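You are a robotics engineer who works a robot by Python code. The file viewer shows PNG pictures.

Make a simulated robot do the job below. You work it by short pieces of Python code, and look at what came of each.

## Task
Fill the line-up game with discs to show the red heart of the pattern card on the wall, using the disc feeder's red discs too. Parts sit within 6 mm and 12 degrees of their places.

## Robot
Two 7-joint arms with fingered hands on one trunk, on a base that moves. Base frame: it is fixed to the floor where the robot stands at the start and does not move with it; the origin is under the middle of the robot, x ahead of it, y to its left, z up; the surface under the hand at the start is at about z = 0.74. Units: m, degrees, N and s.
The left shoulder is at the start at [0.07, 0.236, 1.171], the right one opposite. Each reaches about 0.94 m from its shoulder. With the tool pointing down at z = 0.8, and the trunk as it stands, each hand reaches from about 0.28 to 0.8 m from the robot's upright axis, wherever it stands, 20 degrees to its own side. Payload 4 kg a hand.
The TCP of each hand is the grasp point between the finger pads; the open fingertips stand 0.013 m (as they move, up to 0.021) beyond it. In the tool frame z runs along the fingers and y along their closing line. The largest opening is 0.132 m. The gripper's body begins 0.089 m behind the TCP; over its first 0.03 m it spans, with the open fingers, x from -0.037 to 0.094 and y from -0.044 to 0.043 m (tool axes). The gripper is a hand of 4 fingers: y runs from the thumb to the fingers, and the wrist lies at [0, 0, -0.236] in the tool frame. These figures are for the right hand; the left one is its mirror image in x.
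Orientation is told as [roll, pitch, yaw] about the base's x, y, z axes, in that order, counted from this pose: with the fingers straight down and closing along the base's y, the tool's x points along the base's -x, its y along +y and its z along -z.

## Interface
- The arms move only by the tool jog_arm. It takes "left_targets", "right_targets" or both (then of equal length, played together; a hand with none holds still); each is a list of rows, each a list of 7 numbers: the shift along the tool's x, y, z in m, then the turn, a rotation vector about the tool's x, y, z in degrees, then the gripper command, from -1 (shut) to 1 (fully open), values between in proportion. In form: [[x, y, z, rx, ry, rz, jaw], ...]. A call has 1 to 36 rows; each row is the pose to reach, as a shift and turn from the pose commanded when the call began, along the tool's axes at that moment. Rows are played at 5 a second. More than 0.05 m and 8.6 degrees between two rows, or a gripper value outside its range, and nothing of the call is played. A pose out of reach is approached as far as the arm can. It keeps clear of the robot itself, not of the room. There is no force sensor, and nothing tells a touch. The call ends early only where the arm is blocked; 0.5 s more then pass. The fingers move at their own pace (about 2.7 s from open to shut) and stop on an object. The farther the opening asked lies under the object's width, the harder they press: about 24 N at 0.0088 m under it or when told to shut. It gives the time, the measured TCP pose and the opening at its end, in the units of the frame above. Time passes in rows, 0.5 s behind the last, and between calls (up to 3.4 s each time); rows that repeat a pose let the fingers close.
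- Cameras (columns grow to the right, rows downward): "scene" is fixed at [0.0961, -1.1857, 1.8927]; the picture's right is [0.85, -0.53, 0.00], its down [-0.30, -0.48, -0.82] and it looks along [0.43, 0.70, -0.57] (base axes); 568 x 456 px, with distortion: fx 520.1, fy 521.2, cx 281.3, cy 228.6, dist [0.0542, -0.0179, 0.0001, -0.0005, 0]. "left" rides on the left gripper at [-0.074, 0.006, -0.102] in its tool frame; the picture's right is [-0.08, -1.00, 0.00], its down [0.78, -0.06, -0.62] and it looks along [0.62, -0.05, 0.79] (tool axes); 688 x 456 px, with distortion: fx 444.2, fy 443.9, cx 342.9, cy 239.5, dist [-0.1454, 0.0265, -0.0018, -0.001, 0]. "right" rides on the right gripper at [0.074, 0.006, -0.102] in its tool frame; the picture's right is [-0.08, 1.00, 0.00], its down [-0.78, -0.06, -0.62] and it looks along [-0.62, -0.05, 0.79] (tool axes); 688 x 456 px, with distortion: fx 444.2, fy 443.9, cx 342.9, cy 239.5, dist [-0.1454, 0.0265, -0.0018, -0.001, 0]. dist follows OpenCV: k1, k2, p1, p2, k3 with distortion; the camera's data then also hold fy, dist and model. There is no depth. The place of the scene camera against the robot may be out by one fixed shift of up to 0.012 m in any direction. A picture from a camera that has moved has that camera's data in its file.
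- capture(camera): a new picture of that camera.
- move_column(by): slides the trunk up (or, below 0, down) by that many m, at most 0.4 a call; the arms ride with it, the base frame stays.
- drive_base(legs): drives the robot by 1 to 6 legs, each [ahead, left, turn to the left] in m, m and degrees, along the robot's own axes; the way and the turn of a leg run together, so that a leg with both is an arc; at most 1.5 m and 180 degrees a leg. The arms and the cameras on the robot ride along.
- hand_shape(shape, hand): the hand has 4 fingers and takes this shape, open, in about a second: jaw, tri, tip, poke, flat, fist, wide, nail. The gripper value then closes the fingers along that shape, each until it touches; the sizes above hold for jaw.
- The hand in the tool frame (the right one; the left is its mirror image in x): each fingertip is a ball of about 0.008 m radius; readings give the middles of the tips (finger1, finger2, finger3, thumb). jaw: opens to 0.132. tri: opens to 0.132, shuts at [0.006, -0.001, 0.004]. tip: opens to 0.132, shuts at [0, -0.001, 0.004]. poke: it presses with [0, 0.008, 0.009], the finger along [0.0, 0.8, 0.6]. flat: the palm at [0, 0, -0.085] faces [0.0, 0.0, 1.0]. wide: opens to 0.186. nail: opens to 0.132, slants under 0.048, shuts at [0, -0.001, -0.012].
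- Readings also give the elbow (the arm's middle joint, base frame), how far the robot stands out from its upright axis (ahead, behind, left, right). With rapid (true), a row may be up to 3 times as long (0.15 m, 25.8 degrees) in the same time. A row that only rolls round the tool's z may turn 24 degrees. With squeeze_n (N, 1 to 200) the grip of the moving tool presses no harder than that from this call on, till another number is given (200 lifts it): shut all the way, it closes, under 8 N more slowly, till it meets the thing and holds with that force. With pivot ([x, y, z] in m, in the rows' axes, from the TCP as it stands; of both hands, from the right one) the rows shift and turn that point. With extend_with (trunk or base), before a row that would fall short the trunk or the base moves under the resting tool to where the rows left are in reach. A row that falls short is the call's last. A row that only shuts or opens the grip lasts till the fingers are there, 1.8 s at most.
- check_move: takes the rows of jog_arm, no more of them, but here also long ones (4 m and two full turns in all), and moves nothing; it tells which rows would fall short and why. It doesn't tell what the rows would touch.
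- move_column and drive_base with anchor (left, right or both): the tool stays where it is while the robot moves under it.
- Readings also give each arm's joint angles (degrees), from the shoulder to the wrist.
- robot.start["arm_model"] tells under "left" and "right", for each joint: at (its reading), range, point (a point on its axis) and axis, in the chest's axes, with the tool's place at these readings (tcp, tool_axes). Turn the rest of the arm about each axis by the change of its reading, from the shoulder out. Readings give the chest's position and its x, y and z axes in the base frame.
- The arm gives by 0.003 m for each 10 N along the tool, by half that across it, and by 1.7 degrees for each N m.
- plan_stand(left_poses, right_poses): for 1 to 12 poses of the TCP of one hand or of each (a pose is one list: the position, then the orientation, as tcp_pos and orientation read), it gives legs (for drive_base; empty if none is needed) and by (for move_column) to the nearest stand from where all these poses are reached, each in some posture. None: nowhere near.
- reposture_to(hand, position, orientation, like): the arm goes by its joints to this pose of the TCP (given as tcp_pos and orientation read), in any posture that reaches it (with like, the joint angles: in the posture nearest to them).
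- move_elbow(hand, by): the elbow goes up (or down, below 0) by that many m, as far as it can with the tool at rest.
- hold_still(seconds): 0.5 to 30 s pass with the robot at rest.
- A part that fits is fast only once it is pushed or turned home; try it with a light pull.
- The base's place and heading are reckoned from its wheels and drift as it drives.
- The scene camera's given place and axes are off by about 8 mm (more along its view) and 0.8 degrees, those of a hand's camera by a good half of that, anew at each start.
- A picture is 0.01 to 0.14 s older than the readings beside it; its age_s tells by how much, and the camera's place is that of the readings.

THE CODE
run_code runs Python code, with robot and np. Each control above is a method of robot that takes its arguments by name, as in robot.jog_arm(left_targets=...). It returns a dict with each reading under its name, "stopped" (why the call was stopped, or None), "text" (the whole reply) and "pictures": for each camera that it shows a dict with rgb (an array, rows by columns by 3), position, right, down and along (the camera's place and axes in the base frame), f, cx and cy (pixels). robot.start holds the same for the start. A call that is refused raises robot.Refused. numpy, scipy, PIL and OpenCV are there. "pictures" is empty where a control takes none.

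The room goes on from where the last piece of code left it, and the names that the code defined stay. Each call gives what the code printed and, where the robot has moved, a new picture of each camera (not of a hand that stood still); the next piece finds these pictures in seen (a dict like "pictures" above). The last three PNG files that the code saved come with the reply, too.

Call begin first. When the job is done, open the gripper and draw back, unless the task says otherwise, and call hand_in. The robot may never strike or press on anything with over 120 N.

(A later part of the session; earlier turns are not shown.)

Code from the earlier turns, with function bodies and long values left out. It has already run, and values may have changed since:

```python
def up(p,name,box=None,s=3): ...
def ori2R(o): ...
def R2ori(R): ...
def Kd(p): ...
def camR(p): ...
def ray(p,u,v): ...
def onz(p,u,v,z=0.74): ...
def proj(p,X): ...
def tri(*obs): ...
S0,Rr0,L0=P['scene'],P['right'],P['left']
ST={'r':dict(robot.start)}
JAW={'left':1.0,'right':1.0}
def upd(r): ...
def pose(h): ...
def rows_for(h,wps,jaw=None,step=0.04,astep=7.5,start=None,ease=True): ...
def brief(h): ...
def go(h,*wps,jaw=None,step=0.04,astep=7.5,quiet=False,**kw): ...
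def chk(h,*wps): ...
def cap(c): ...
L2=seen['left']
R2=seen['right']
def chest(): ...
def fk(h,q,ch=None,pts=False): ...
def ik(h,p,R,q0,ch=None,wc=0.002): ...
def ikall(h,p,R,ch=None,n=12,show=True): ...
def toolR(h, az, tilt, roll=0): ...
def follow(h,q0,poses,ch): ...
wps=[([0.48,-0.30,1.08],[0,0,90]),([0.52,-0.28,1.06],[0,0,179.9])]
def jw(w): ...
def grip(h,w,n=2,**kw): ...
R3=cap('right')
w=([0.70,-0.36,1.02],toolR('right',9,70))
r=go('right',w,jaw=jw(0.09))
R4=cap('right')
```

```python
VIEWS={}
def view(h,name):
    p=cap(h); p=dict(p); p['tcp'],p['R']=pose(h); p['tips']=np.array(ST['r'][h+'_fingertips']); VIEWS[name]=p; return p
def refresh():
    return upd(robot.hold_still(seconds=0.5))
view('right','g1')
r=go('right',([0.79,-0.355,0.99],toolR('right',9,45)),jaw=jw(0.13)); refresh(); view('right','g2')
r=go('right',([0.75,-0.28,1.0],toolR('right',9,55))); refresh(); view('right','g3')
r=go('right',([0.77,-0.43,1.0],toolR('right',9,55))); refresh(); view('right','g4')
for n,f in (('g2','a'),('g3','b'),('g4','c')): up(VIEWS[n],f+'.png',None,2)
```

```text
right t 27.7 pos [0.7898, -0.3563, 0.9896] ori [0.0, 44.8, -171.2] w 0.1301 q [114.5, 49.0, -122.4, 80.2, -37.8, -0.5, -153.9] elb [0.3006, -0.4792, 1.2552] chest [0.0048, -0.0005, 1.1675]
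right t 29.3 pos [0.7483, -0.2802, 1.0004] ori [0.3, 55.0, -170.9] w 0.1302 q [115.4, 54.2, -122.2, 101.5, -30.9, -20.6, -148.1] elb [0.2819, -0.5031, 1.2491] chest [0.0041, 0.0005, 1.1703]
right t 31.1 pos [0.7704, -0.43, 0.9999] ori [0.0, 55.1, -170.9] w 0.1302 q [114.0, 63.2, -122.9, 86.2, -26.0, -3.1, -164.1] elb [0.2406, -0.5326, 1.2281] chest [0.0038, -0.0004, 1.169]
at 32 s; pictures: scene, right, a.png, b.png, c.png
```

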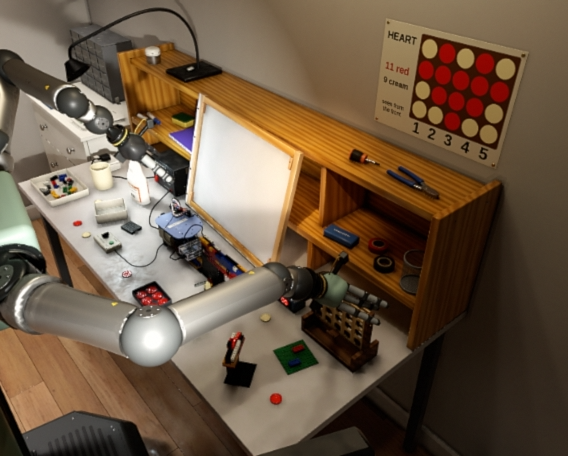

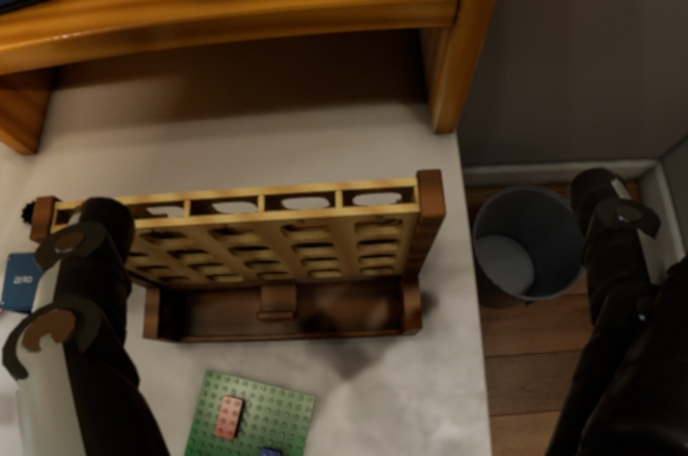

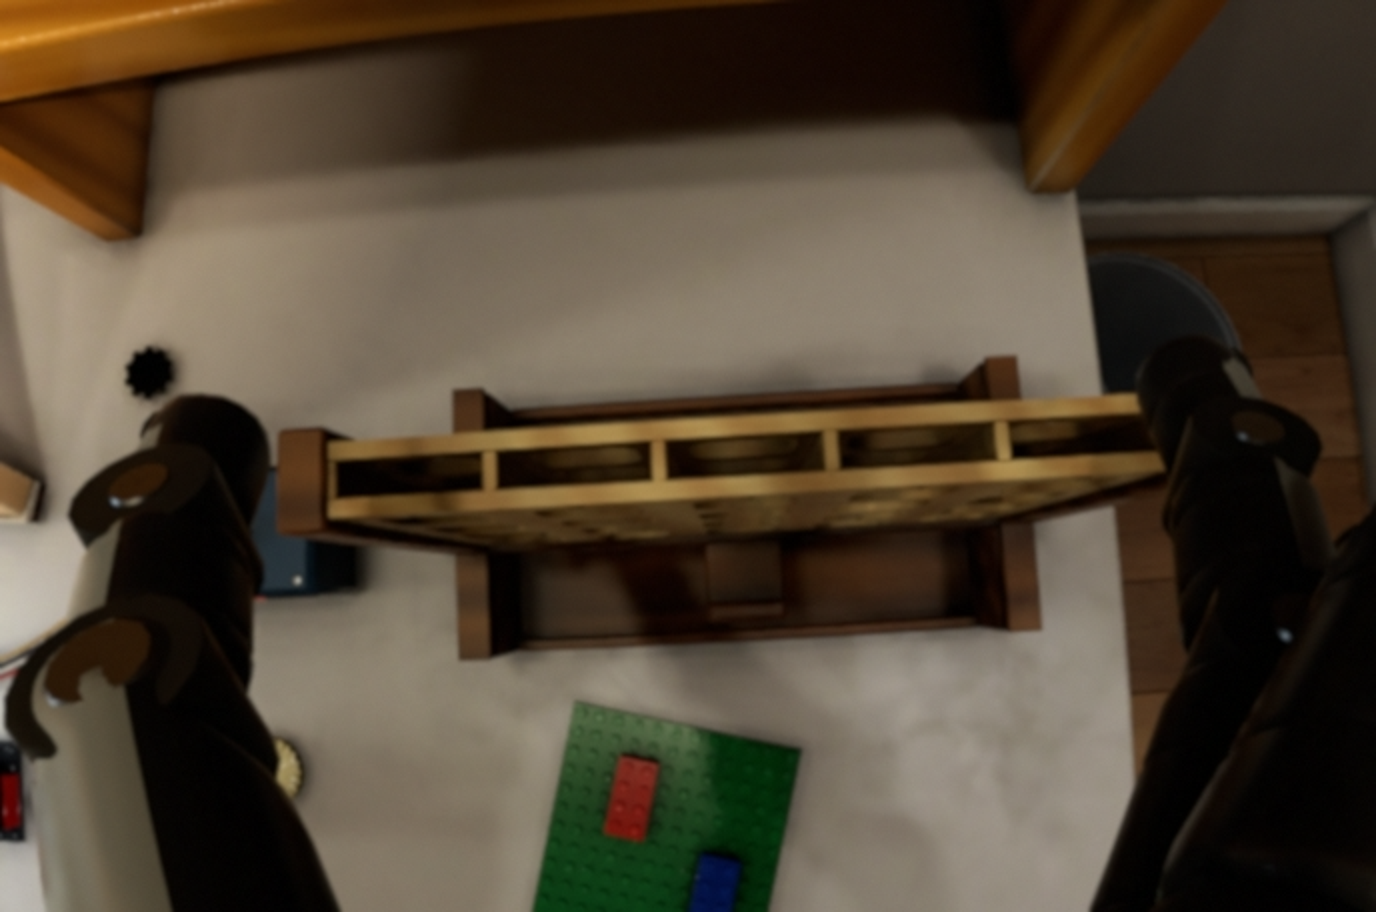

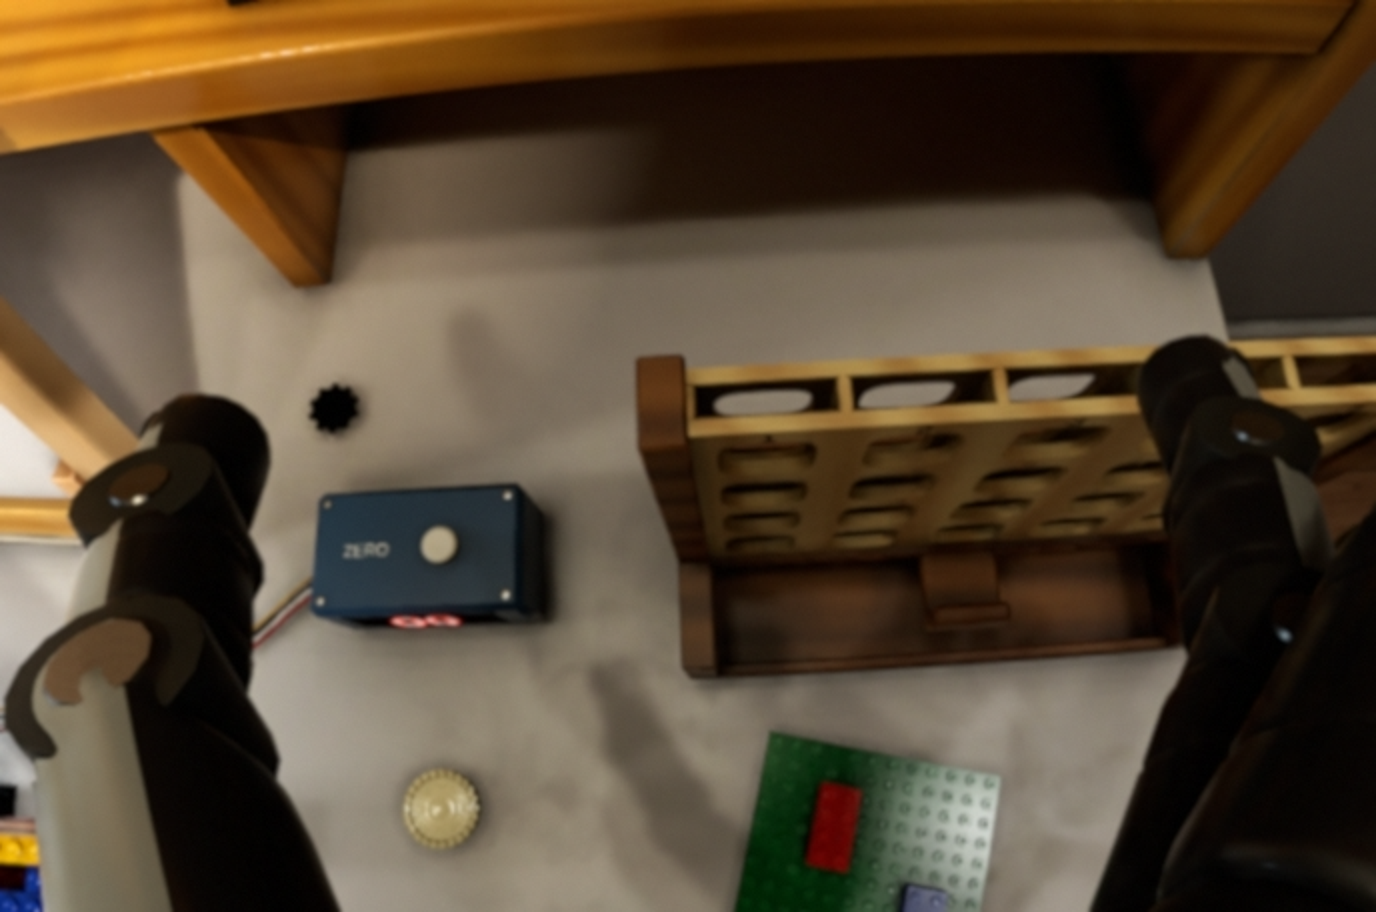

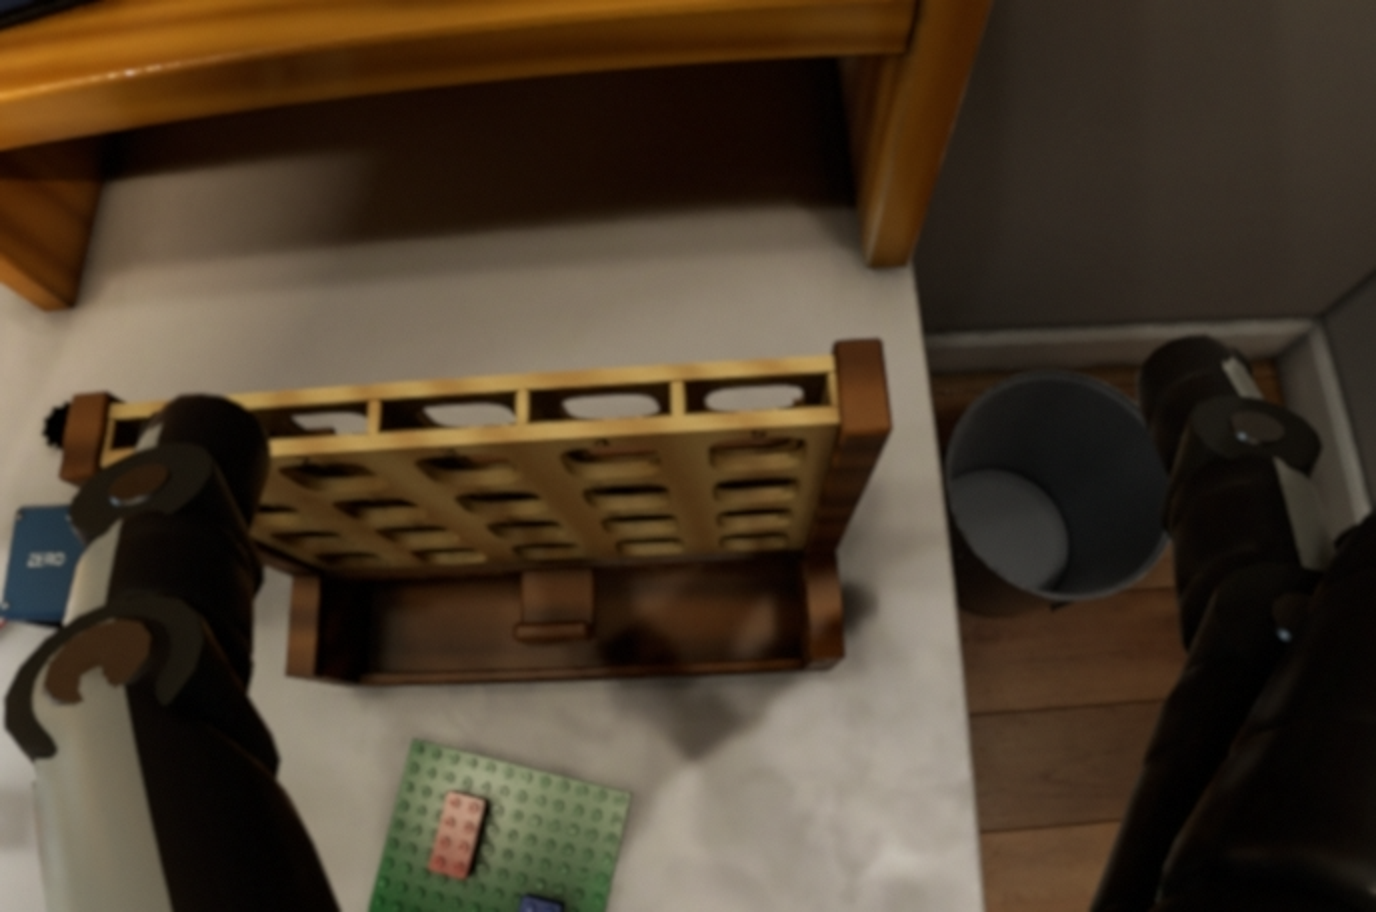

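```python
def h2(u,v,s=2,box=(0,0)): return ((u+0.5)/s-0.5+box[0],(v+0.5)/s-0.5+box[1])
OBS={'d1':{'g1':(588,362),'g2':(489,470),'g3':(845,394)},
'd2':{'g1':(714,355),'g2':(659,460),'g3':(1000,385),'g4':(375,416)},
'd3':{'g1':(842,347),'g2':(832,450),'g4':(523,407)},
'd4':{'g1':(968,341),'g2':(1003,441),'g3':(1291,373),'g4':(678,398)},
'gp1':{'g1':(612,769),'g2':(576,701),'g3':(770,731),'g4':(414,738)},
'gp2':{'g1':(832,817),'g2':(801,749),'g3':(1000,776),'g4':(631,793)},
'gear':{'g2':(149,372),'g3':(334,408)},
'postLf':{'g1':(421,401),'g2':(279,534),'g3':(640,450)},
'postLb':{'g1':(430,340),'g2':(279,431),'g3':(638,358)},
'tab':{'g1':(778,630),'g2':(744,611),'g3':(971,613),'g4':(551,631)},
}
for k,o in OBS.items(): print(k,tri(*[(VIEWS[n],*h2(*uv)) for n,uv in o.items()]))
for n,p in VIEWS.items():
    print(n,p['R'].T@(p['position']-p['tcp']),(p['R'].T@camR(p)).T.round(4).tolist())
```

```text
d1 (array([ 0.7906, -0.3095,  0.9257]), [0.0006, 0.0004, 0.0008])
d2 (array([ 0.7964, -0.3463,  0.9253]), [0.0005, 0.0005, 0.0007, 0.0002])
d3 (array([ 0.8016, -0.3833,  0.9268]), [0.0003, 0.0003, 0.0001])
d4 (array([ 0.8069, -0.4198,  0.9264]), [0.0006, 0.0006, 0.0008, 0.0002])
gp1 (array([ 0.7154, -0.3036,  0.7426]), [0.0007, 0.0009, 0.001, 0.0004])
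gp2 (array([ 0.7055, -0.3989,  0.7439]), [0.0008, 0.0006, 0.0007, 0.0002])
gear (array([ 0.8413, -0.08  ,  0.7363]), [0.0005, 0.0005])
postLf (array([ 0.7716, -0.2631,  0.9272]), [0.0005, 0.0003, 0.0007])
postLb (array([ 0.7947, -0.2594,  0.9272]), [0.0007, 0.0005, 0.0007])
tab (array([ 0.762 , -0.3697,  0.8041]), [0.0007, 0.0001, 0.0009, 0.0004])
g1 [ 0.0754  0.0072 -0.1033] [[-0.0797, 0.9968, 0.0012], [-0.7833, -0.062, -0.6186], [-0.6166, -0.0504, 0.7856]]
g2 [ 0.0745  0.0068 -0.1031] [[-0.0787, 0.9969, -0.0032], [-0.7848, -0.064, -0.6163], [-0.6146, -0.046, 0.7874]]
g3 [ 0.0745  0.0063 -0.1035] [[-0.0768, 0.997, -0.0002], [-0.7835, -0.0605, -0.6184], [-0.6166, -0.0474, 0.7858]]
g4 [ 0.0748  0.006  -0.1032] [[-0.0773, 0.997, -0.0007], [-0.7838, -0.0613, -0.6179], [-0.6162, -0.0472, 0.7862]]
at 32 s; pictures: none, as the robot has not moved
```

```python
print('green',tri((Rr0,208,128),(R2,449,151),(R3,319,367)))
print('disc top A',tri((Rr0,147,109),(R2,408,124)),'disc B',tri((Rr0,187,124),(R2,436,146)))
print('white end',tri((Rr0,87,72),(R2,353,91)))
r=go('right',([0.812,-0.36,0.99],toolR('right',8.4,45))); refresh(); view('right','g5')
a=VIEWS['g5']['rgb'].astype(float)/255
up((np.clip(a,0,1)**0.55*255).astype(np.uint8),'a.png',(130,190,600,340),3)
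```

```text
green (array([ 0.5265, -0.2795,  0.8492]), [0.0021, 0.0023, 0.0017])
disc top A (array([ 0.4939, -0.3166,  0.8685]), [0.0015, 0.0015]) disc B (array([ 0.5156, -0.2918,  0.861 ]), [0.0013, 0.0013])
white end (array([ 0.4624, -0.3581,  0.865 ]), [0.0011, 0.0011])
right t 32.6 pos [0.8099, -0.3583, 0.9904] ori [0.0, 44.9, -171.9] w 0.1302 q [112.6, 45.9, -122.4, 74.5, -36.4, 1.4, -154.1] elb [0.3169, -0.4703, 1.2535] chest [0.0046, -0.0008, 1.1703]
at 33 s; pictures: scene, right, a.png
```

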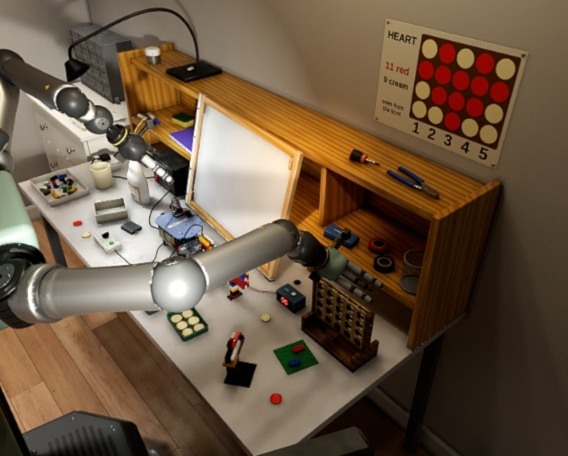

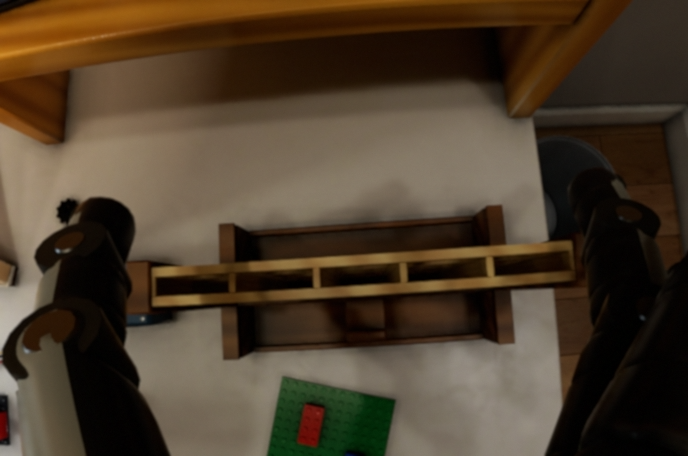

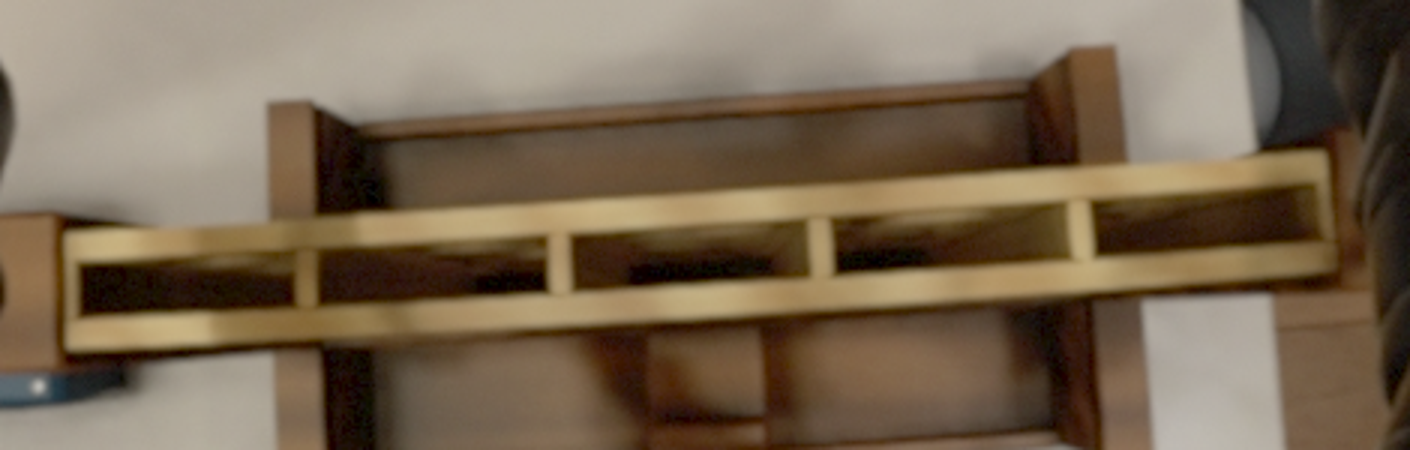

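```python
w1=([0.66,-0.36,1.02],toolR('right',0,35)); w2=([0.56,-0.35,0.96],toolR('right',-30,0))
w3=([0.47,-0.27,0.95],toolR('right',-30,55))
print(chk('right',w1,w2,w3))
r=go('right',w1,w2); refresh(); view('right','f1'); up(VIEWS['f1'],'a.png',None,2)
```

```text
right hand would fall short: row 8 (row 8: joint 4, 5 at its end (1 is at the shoulder); short by 0.019 m and 8.0 degrees; the last pose is in reach with the trunk moved by 0.05 m; with extend_with the robot looks for a place from which the rows are in reach)
right fingertips at the last pose, as now bent (base frame): [[0.423, -0.362, 0.977], [0.438, -0.337, 0.949], [0.399, -0.349, 0.94], [0.511, -0.208, 0.95]]
right t 35.8 pos [0.5602, -0.3534, 0.9615] ori [0.2, 0.1, 150.1] w 0.1302 q [127.2, 44.8, -129.8, 91.8, -77.6, 24.7, -109.4] elb [0.2921, -0.4641, 1.3157] chest [0.0034, -0.0001, 1.1708]
at 36 s; pictures: scene, right, a.png
```

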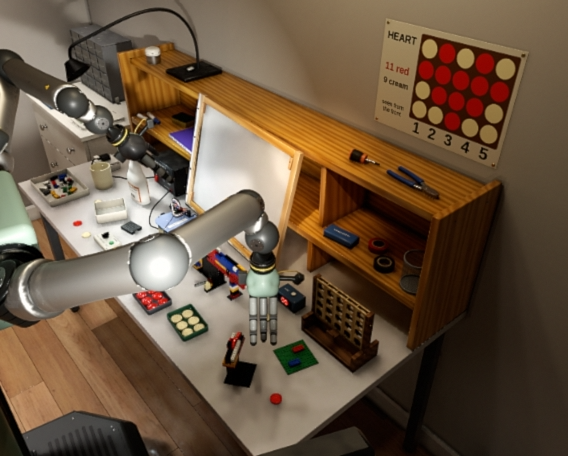

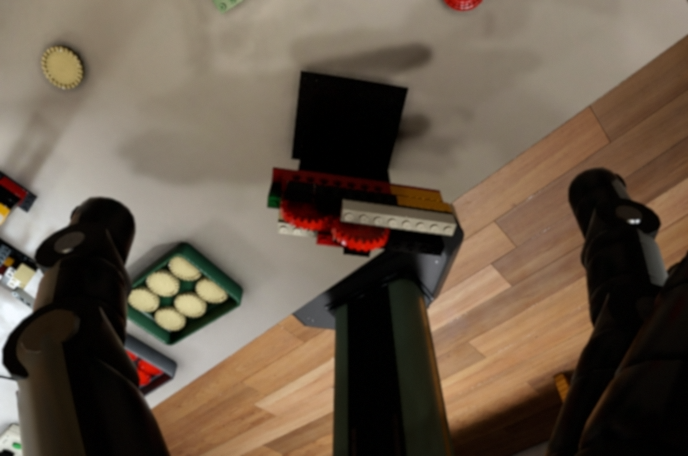

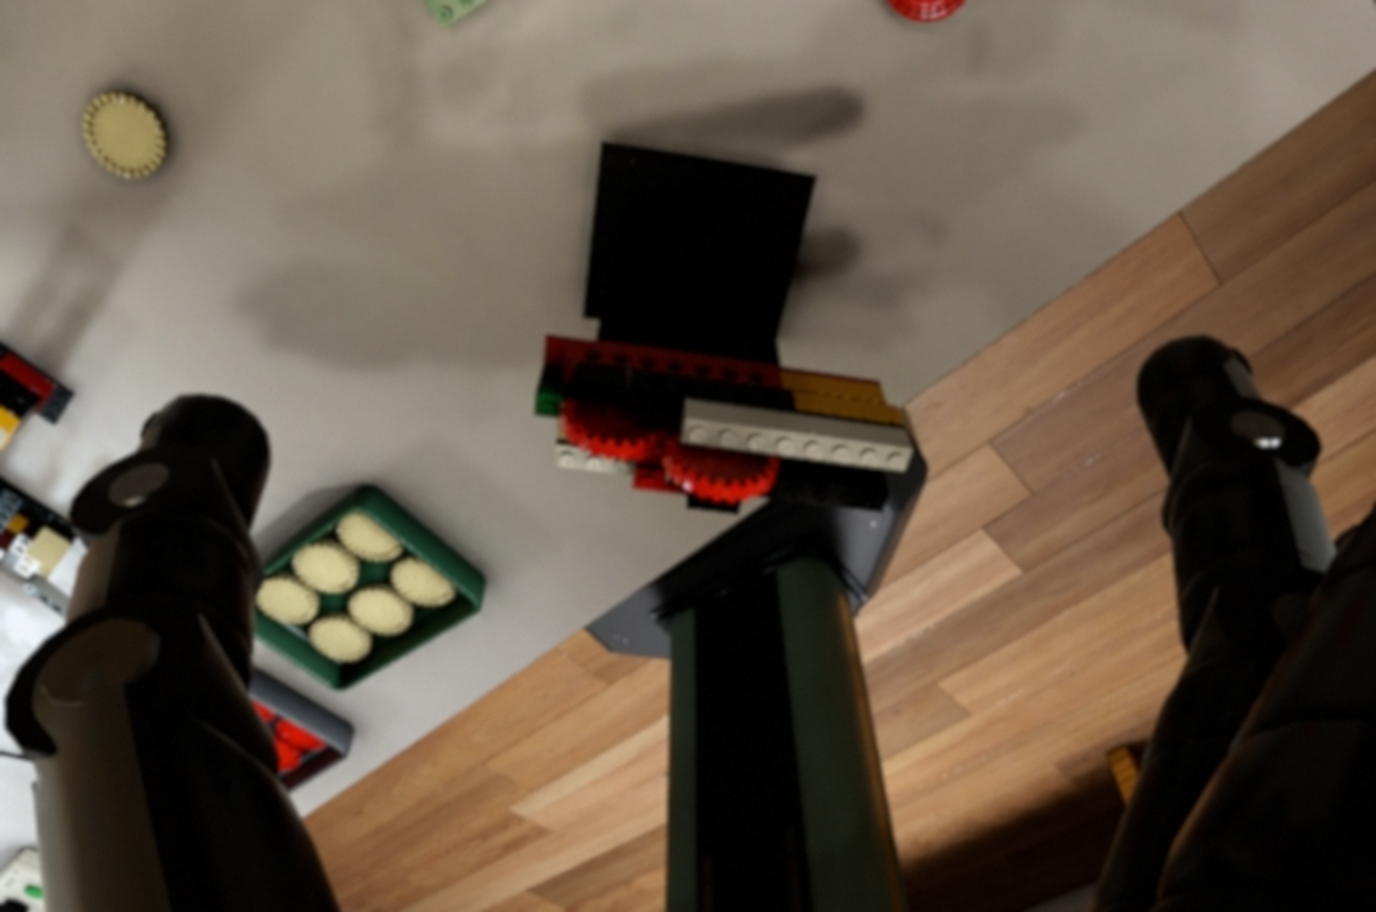

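```python
def gam(p,g=0.6): return (np.clip(p['rgb']/255.,0,1)**g*255).astype(np.uint8)
up(gam(VIEWS['f1']),'a.png',(250,140,480,280),6)
w2=([0.53,-0.32,0.935],toolR('right',-30,30)); w3=([0.47,-0.28,0.95],toolR('right',-25,45))
print(chk('right',w2,w3))
r=go('right',w2); refresh(); view('right','f2'); up(gam(VIEWS['f2']),'b.png',None,2)
r=go('right',w3); refresh(); view('right','f3'); up(gam(VIEWS['f3']),'c.png',None,2)
```

```text
right hand would fall short: row 3 (row 3: joint 4, 5 at its end (1 is at the shoulder); short by 0.016 m and 3.0 degrees; the last pose is in reach with the trunk moved by 0.1 m; with extend_with the robot looks for a place from which the rows are in reach)
right fingertips at the last pose, as now bent (base frame): [[0.434, -0.374, 0.975], [0.443, -0.346, 0.947], [0.404, -0.361, 0.943], [0.505, -0.212, 0.948]]
right t 37.7 pos [0.5311, -0.3187, 0.9354] ori [-0.3, 30.2, 149.7] w 0.1302 q [129.1, 47.7, -130.3, 127.0, -74.0, -15.0, -76.8] elb [0.2767, -0.4749, 1.3129] chest [0.0034, -0.0002, 1.1701]
!! None err [ 0.0133 -0.009  -0.0019] 3.5734639923692892
07, -0.0752, 0.0028]]
right_joint angles: [130.8, 37.1, -132.2, 144.1, -80.5, -26.9, -52.3]
right_elbow: [0.3049, -0.428, 1.3458]
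right hand out of reach, approached as far as the arm can: row 3 (row 3: joint 4 at its end (1 is at the shoulder); short by 0.017 m and 4.0 degrees)
right joints allow a turn about the tool's z of: [220.0, -120.0]
trunk travel left (down, up): [-0.65, 0.29]
robot x, y, heading: [-0.0004, 0.0042, -0.1]
stands out: [0.555, 0.288, 0.537, 0.508]
chest position: [0.0034, 0.0001, 1.1716]
chest axes: [[1.0, -0.0001, -0.0028], [0.0001, 1.0, 0.0002], [0.0028, -0.0002, 1.0]]
right t 39.3 pos [0.4833, -0.289, 0.9481] ori [0.0, 41.6, 153.9] w 0.1302 q [130.8, 37.1, -132.2, 144.1, -80.5, -26.9, -52.3] elb [0.3049, -0.428, 1.3458] chest [0.0034, 0.0001, 1.1716]
at 40 s; pictures: scene, right, a.png, b.png, c.png
```

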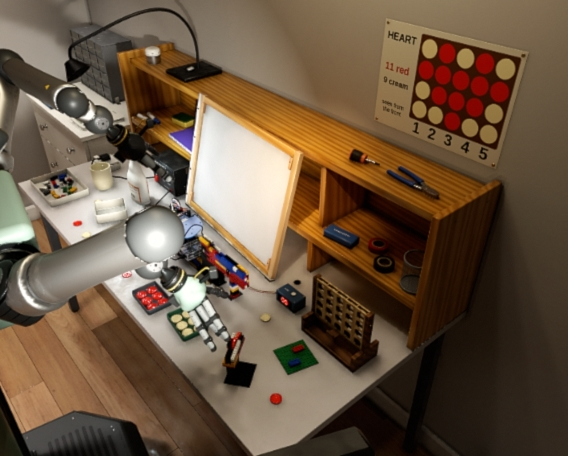

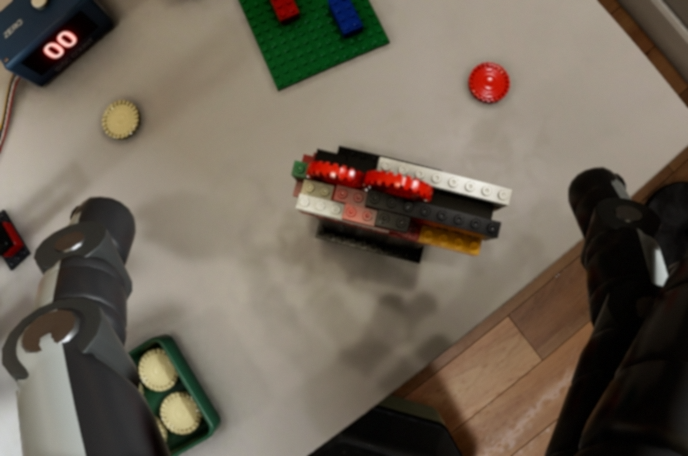

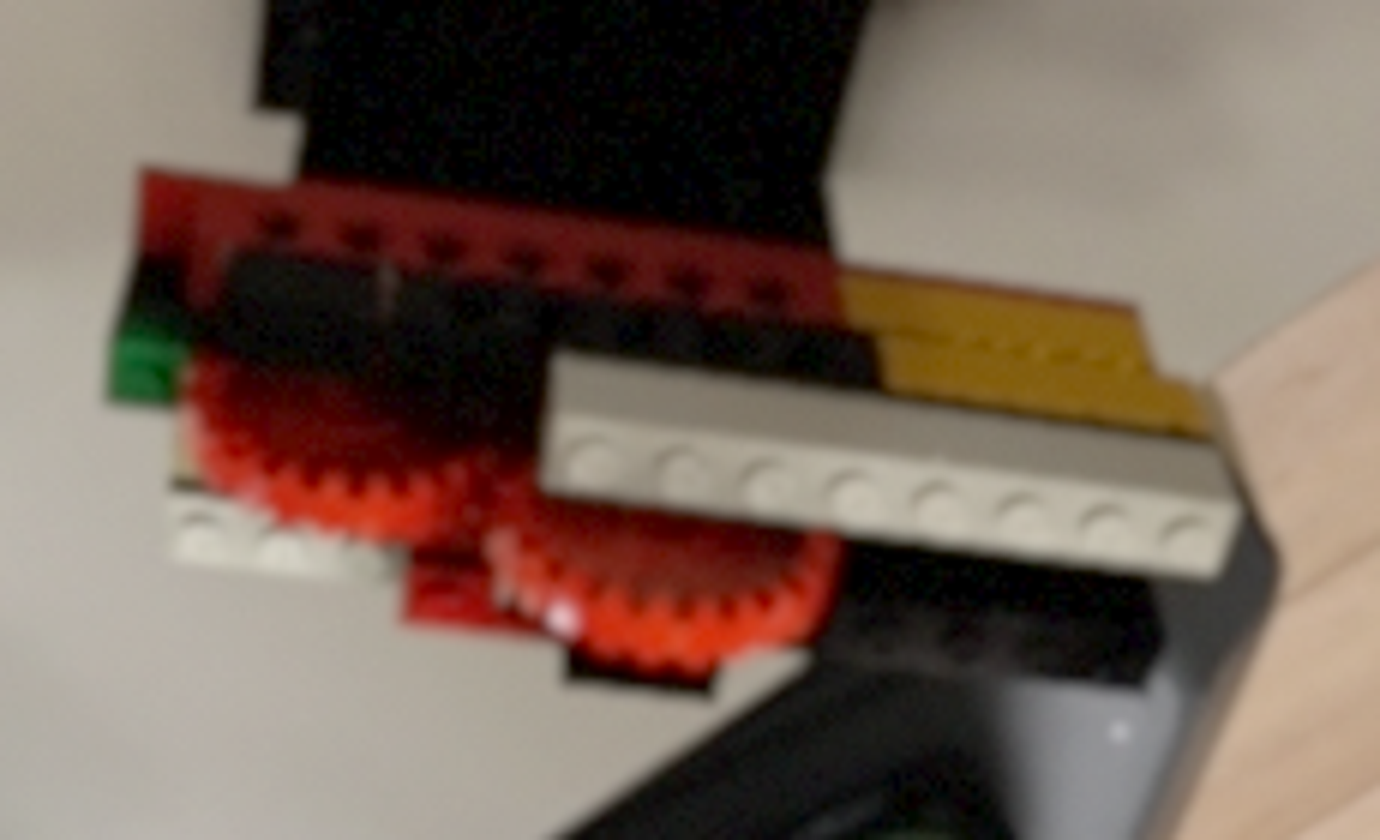

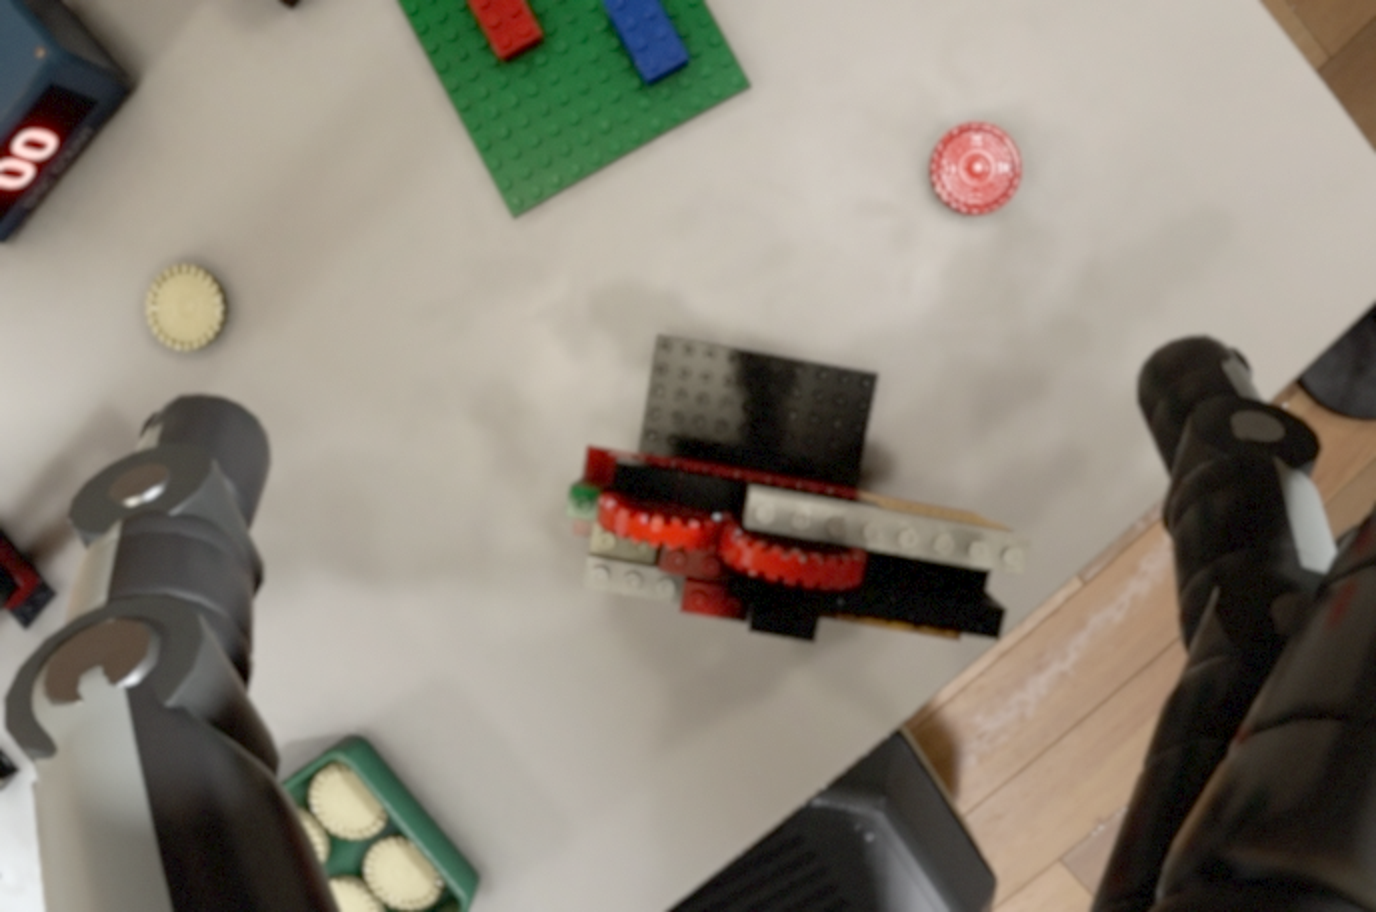

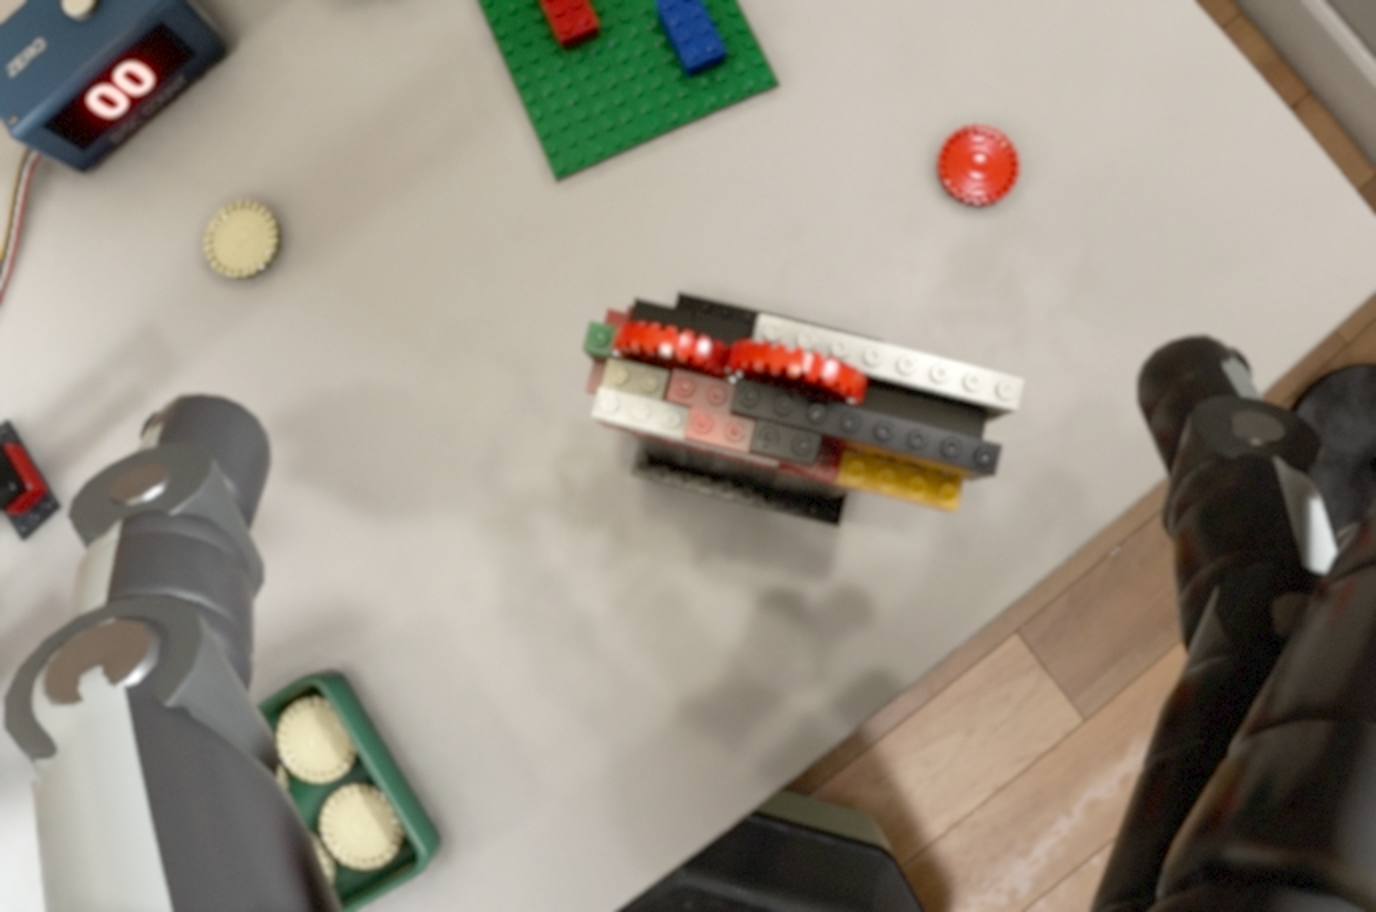

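```python
w1=([0.50,-0.18,0.96],toolR('right',0,20)); w2=([0.48,-0.08,0.84],toolR('right',8,15)); w3=([0.52,-0.07,0.82],toolR('right',8,0))
print(chk('right',w1,w2))
print('machine', tri((L2,566,143),(R3,82,158)), tri((L2,381,269),(Rr0,555,80)), tri((L2,461,185),(Rr0,496,198)))
```

```text
every row is in reach
right fingertips at the last pose, as now bent (base frame): [[0.514, -0.178, 0.856], [0.493, -0.151, 0.833], [0.47, -0.185, 0.845], [0.472, -0.005, 0.835]]
machine (array([ 0.6508, -0.0974,  0.872 ]), [0.0034, 0.0034]) (array([0.5266, 0.0424, 0.7768]), [0.0016, 0.0016]) (array([ 0.6142, -0.0209,  0.8382]), [0.0073, 0.0073])
at 40 s; pictures: scene
```

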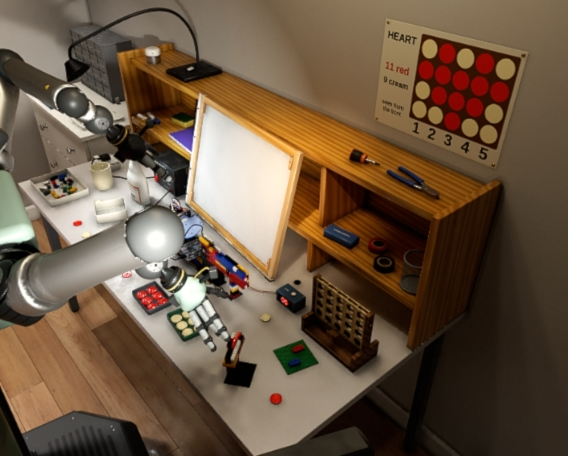

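```python
r=go('left',([0.50,0.34,1.10],[0,-15,0]))
r=go('right',w1,w2); refresh(); view('right','t1'); up(gam(VIEWS['t1'],0.8),'a.png',None,2)
```

```text
left t 41.2 pos [0.4999, 0.3382, 1.1026] ori [-0.2, -15.0, -0.3] w 0.1318 q [153.1, 55.5, -128.0, 113.2, -83.3, 24.7, -129.8] elb [0.1863, 0.5079, 1.3546] chest [0.0031, 0.0004, 1.1701]
!! None err [ 0.0034  0.0012 -0.0029] 0.3162277298936345
 -172.1]
right_width: 0.1302
right_shape: tip
right_fingertips: [[0.0223, 0.1014, -0.0127], [0.0008, 0.0731, 0.0053], [-0.0237, 0.1035, -0.0131], [0.0007, -0.0752, 0.0028]]
right_joint angles: [113.2, 20.6, -123.0, 120.8, -57.8, -8.4, -92.1]
right_elbow: [0.3821, -0.3321, 1.2887]
right joints allow a turn about the tool's z of: [270.0, -90.0]
trunk travel left (down, up): [-0.65, 0.29]
robot x, y, heading: [-0.0004, 0.0042, -0.1]
stands out: [0.565, 0.288, 0.592, 0.406]
chest position: [0.0042, 0.0019, 1.1706]
chest axes: [[1.0, 0.0001, -0.0032], [-0.0001, 1.0, -0.0009], [0.0032, 0.0009, 1.0]]
right t 44.2 pos [0.4834, -0.0788, 0.8371] ori [0.0, 15.3, -172.1] w 0.1302 q [113.2, 20.6, -123.0, 120.8, -57.8, -8.4, -92.1] elb [0.3821, -0.3321, 1.2887] chest [0.0042, 0.0019, 1.1706]
at 45 s; pictures: scene, right, left, a.png
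```

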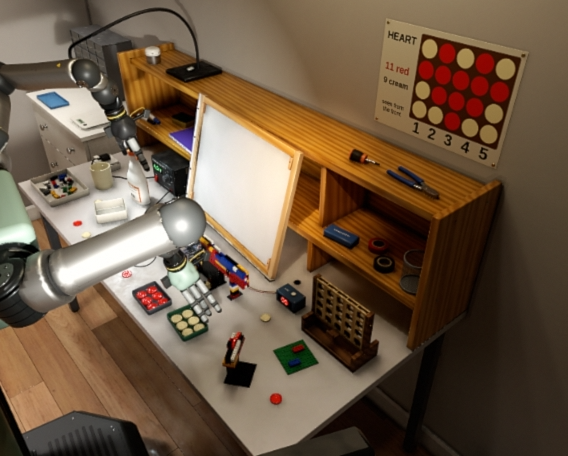

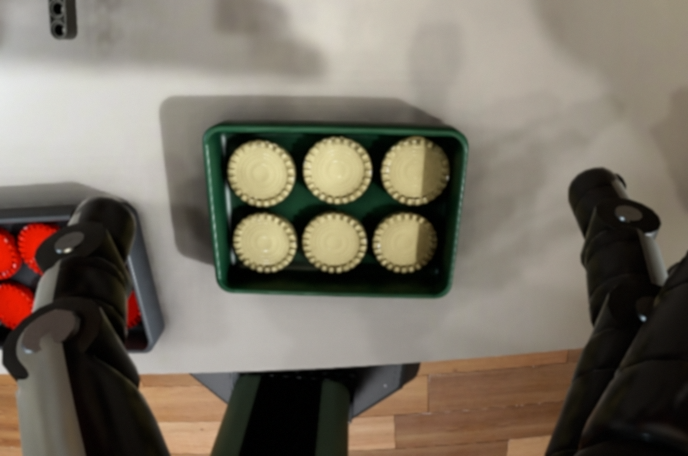

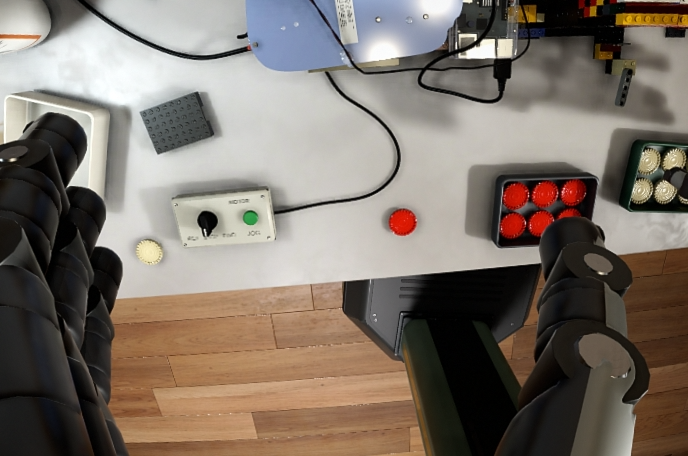

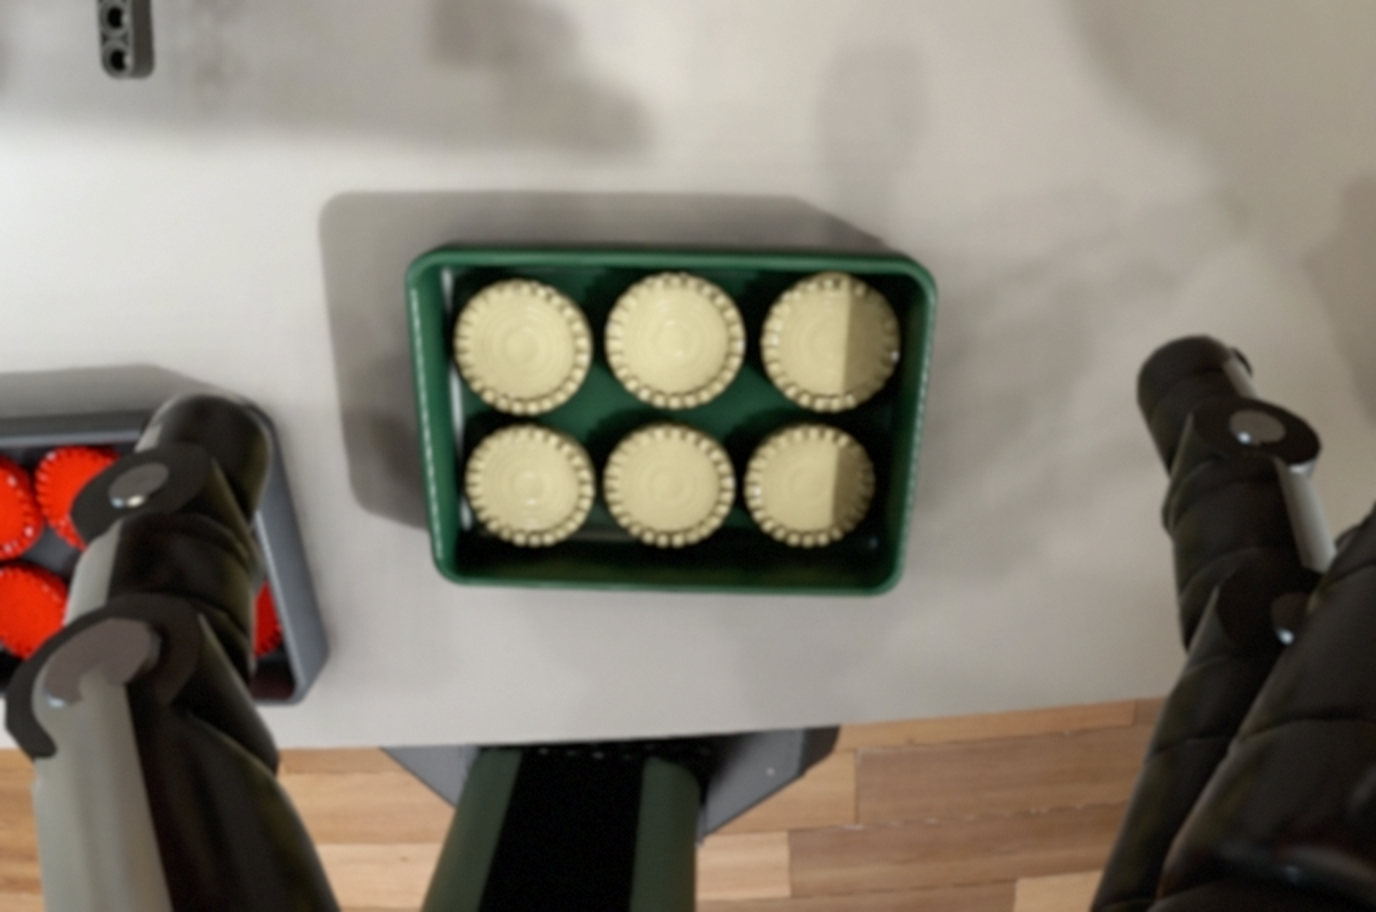

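```python
CT={'pos':np.array([0.0747,0.0066,-0.1033]),'R':np.array([[-0.078,0.997,-0.0005],[-0.7838,-0.0618,-0.6179],[-0.616,-0.0478,0.7862]]).T}
def toolcam(p):
    q=dict(p); q['position']=CT['pos']; q['right'],q['down'],q['along']=CT['R'].T; return q
tc=toolcam(R3)
def onx(p,u,v,x):
    o,r=ray(p,u,v); return o+r*(x-o[0])/r[0]
print('w=0.042: finger dip',onx(tc,517,207,0.009),'pip',onx(tc,608,298,0.01),'thumb ip',onx(tc,188,232,0.011),'mp',onx(tc,72,318,0.012))
print('tips proj',proj(tc,[[0.0002,0.0287,0.0048],[0.0005,-0.0294,0.0024]]), 'seen',(447,203),(246,215))
print('w=0.13: finger dip',onx(tc,628,213,0.009),'thumb ip',onx(tc,68,241,0.011),'mp',onx(tc,54,328,0.012))
r=go('right',([0.43,-0.08,0.85],toolR('right',8,35))); refresh(); view('right','t2'); up(gam(VIEWS['t2'],0.8),'a.png',None,2)
```

```text
w=0.042: finger dip [ 0.009   0.0465 -0.0104] pip [ 0.01    0.0546 -0.045 ] thumb ip [ 0.011  -0.0377 -0.015 ] mp [ 0.012  -0.0554 -0.0445]
tips proj [[437.2444 206.3137]
 [240.9968 222.8151]] seen (447, 203) (246, 215)
w=0.13: finger dip [ 0.009   0.0744 -0.0159] thumb ip [ 0.011  -0.072  -0.0154] mp [ 0.012  -0.0584 -0.0472]
right t 46.2 pos [0.4296, -0.0809, 0.8504] ori [0.2, 35.1, -171.8] w 0.1302 q [114.6, 9.1, -126.5, 141.1, -68.2, -38.7, -59.4] elb [0.3939, -0.2635, 1.299] chest [0.0039, 0.0024, 1.1702]
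at 47 s; pictures: scene, right, a.png
```

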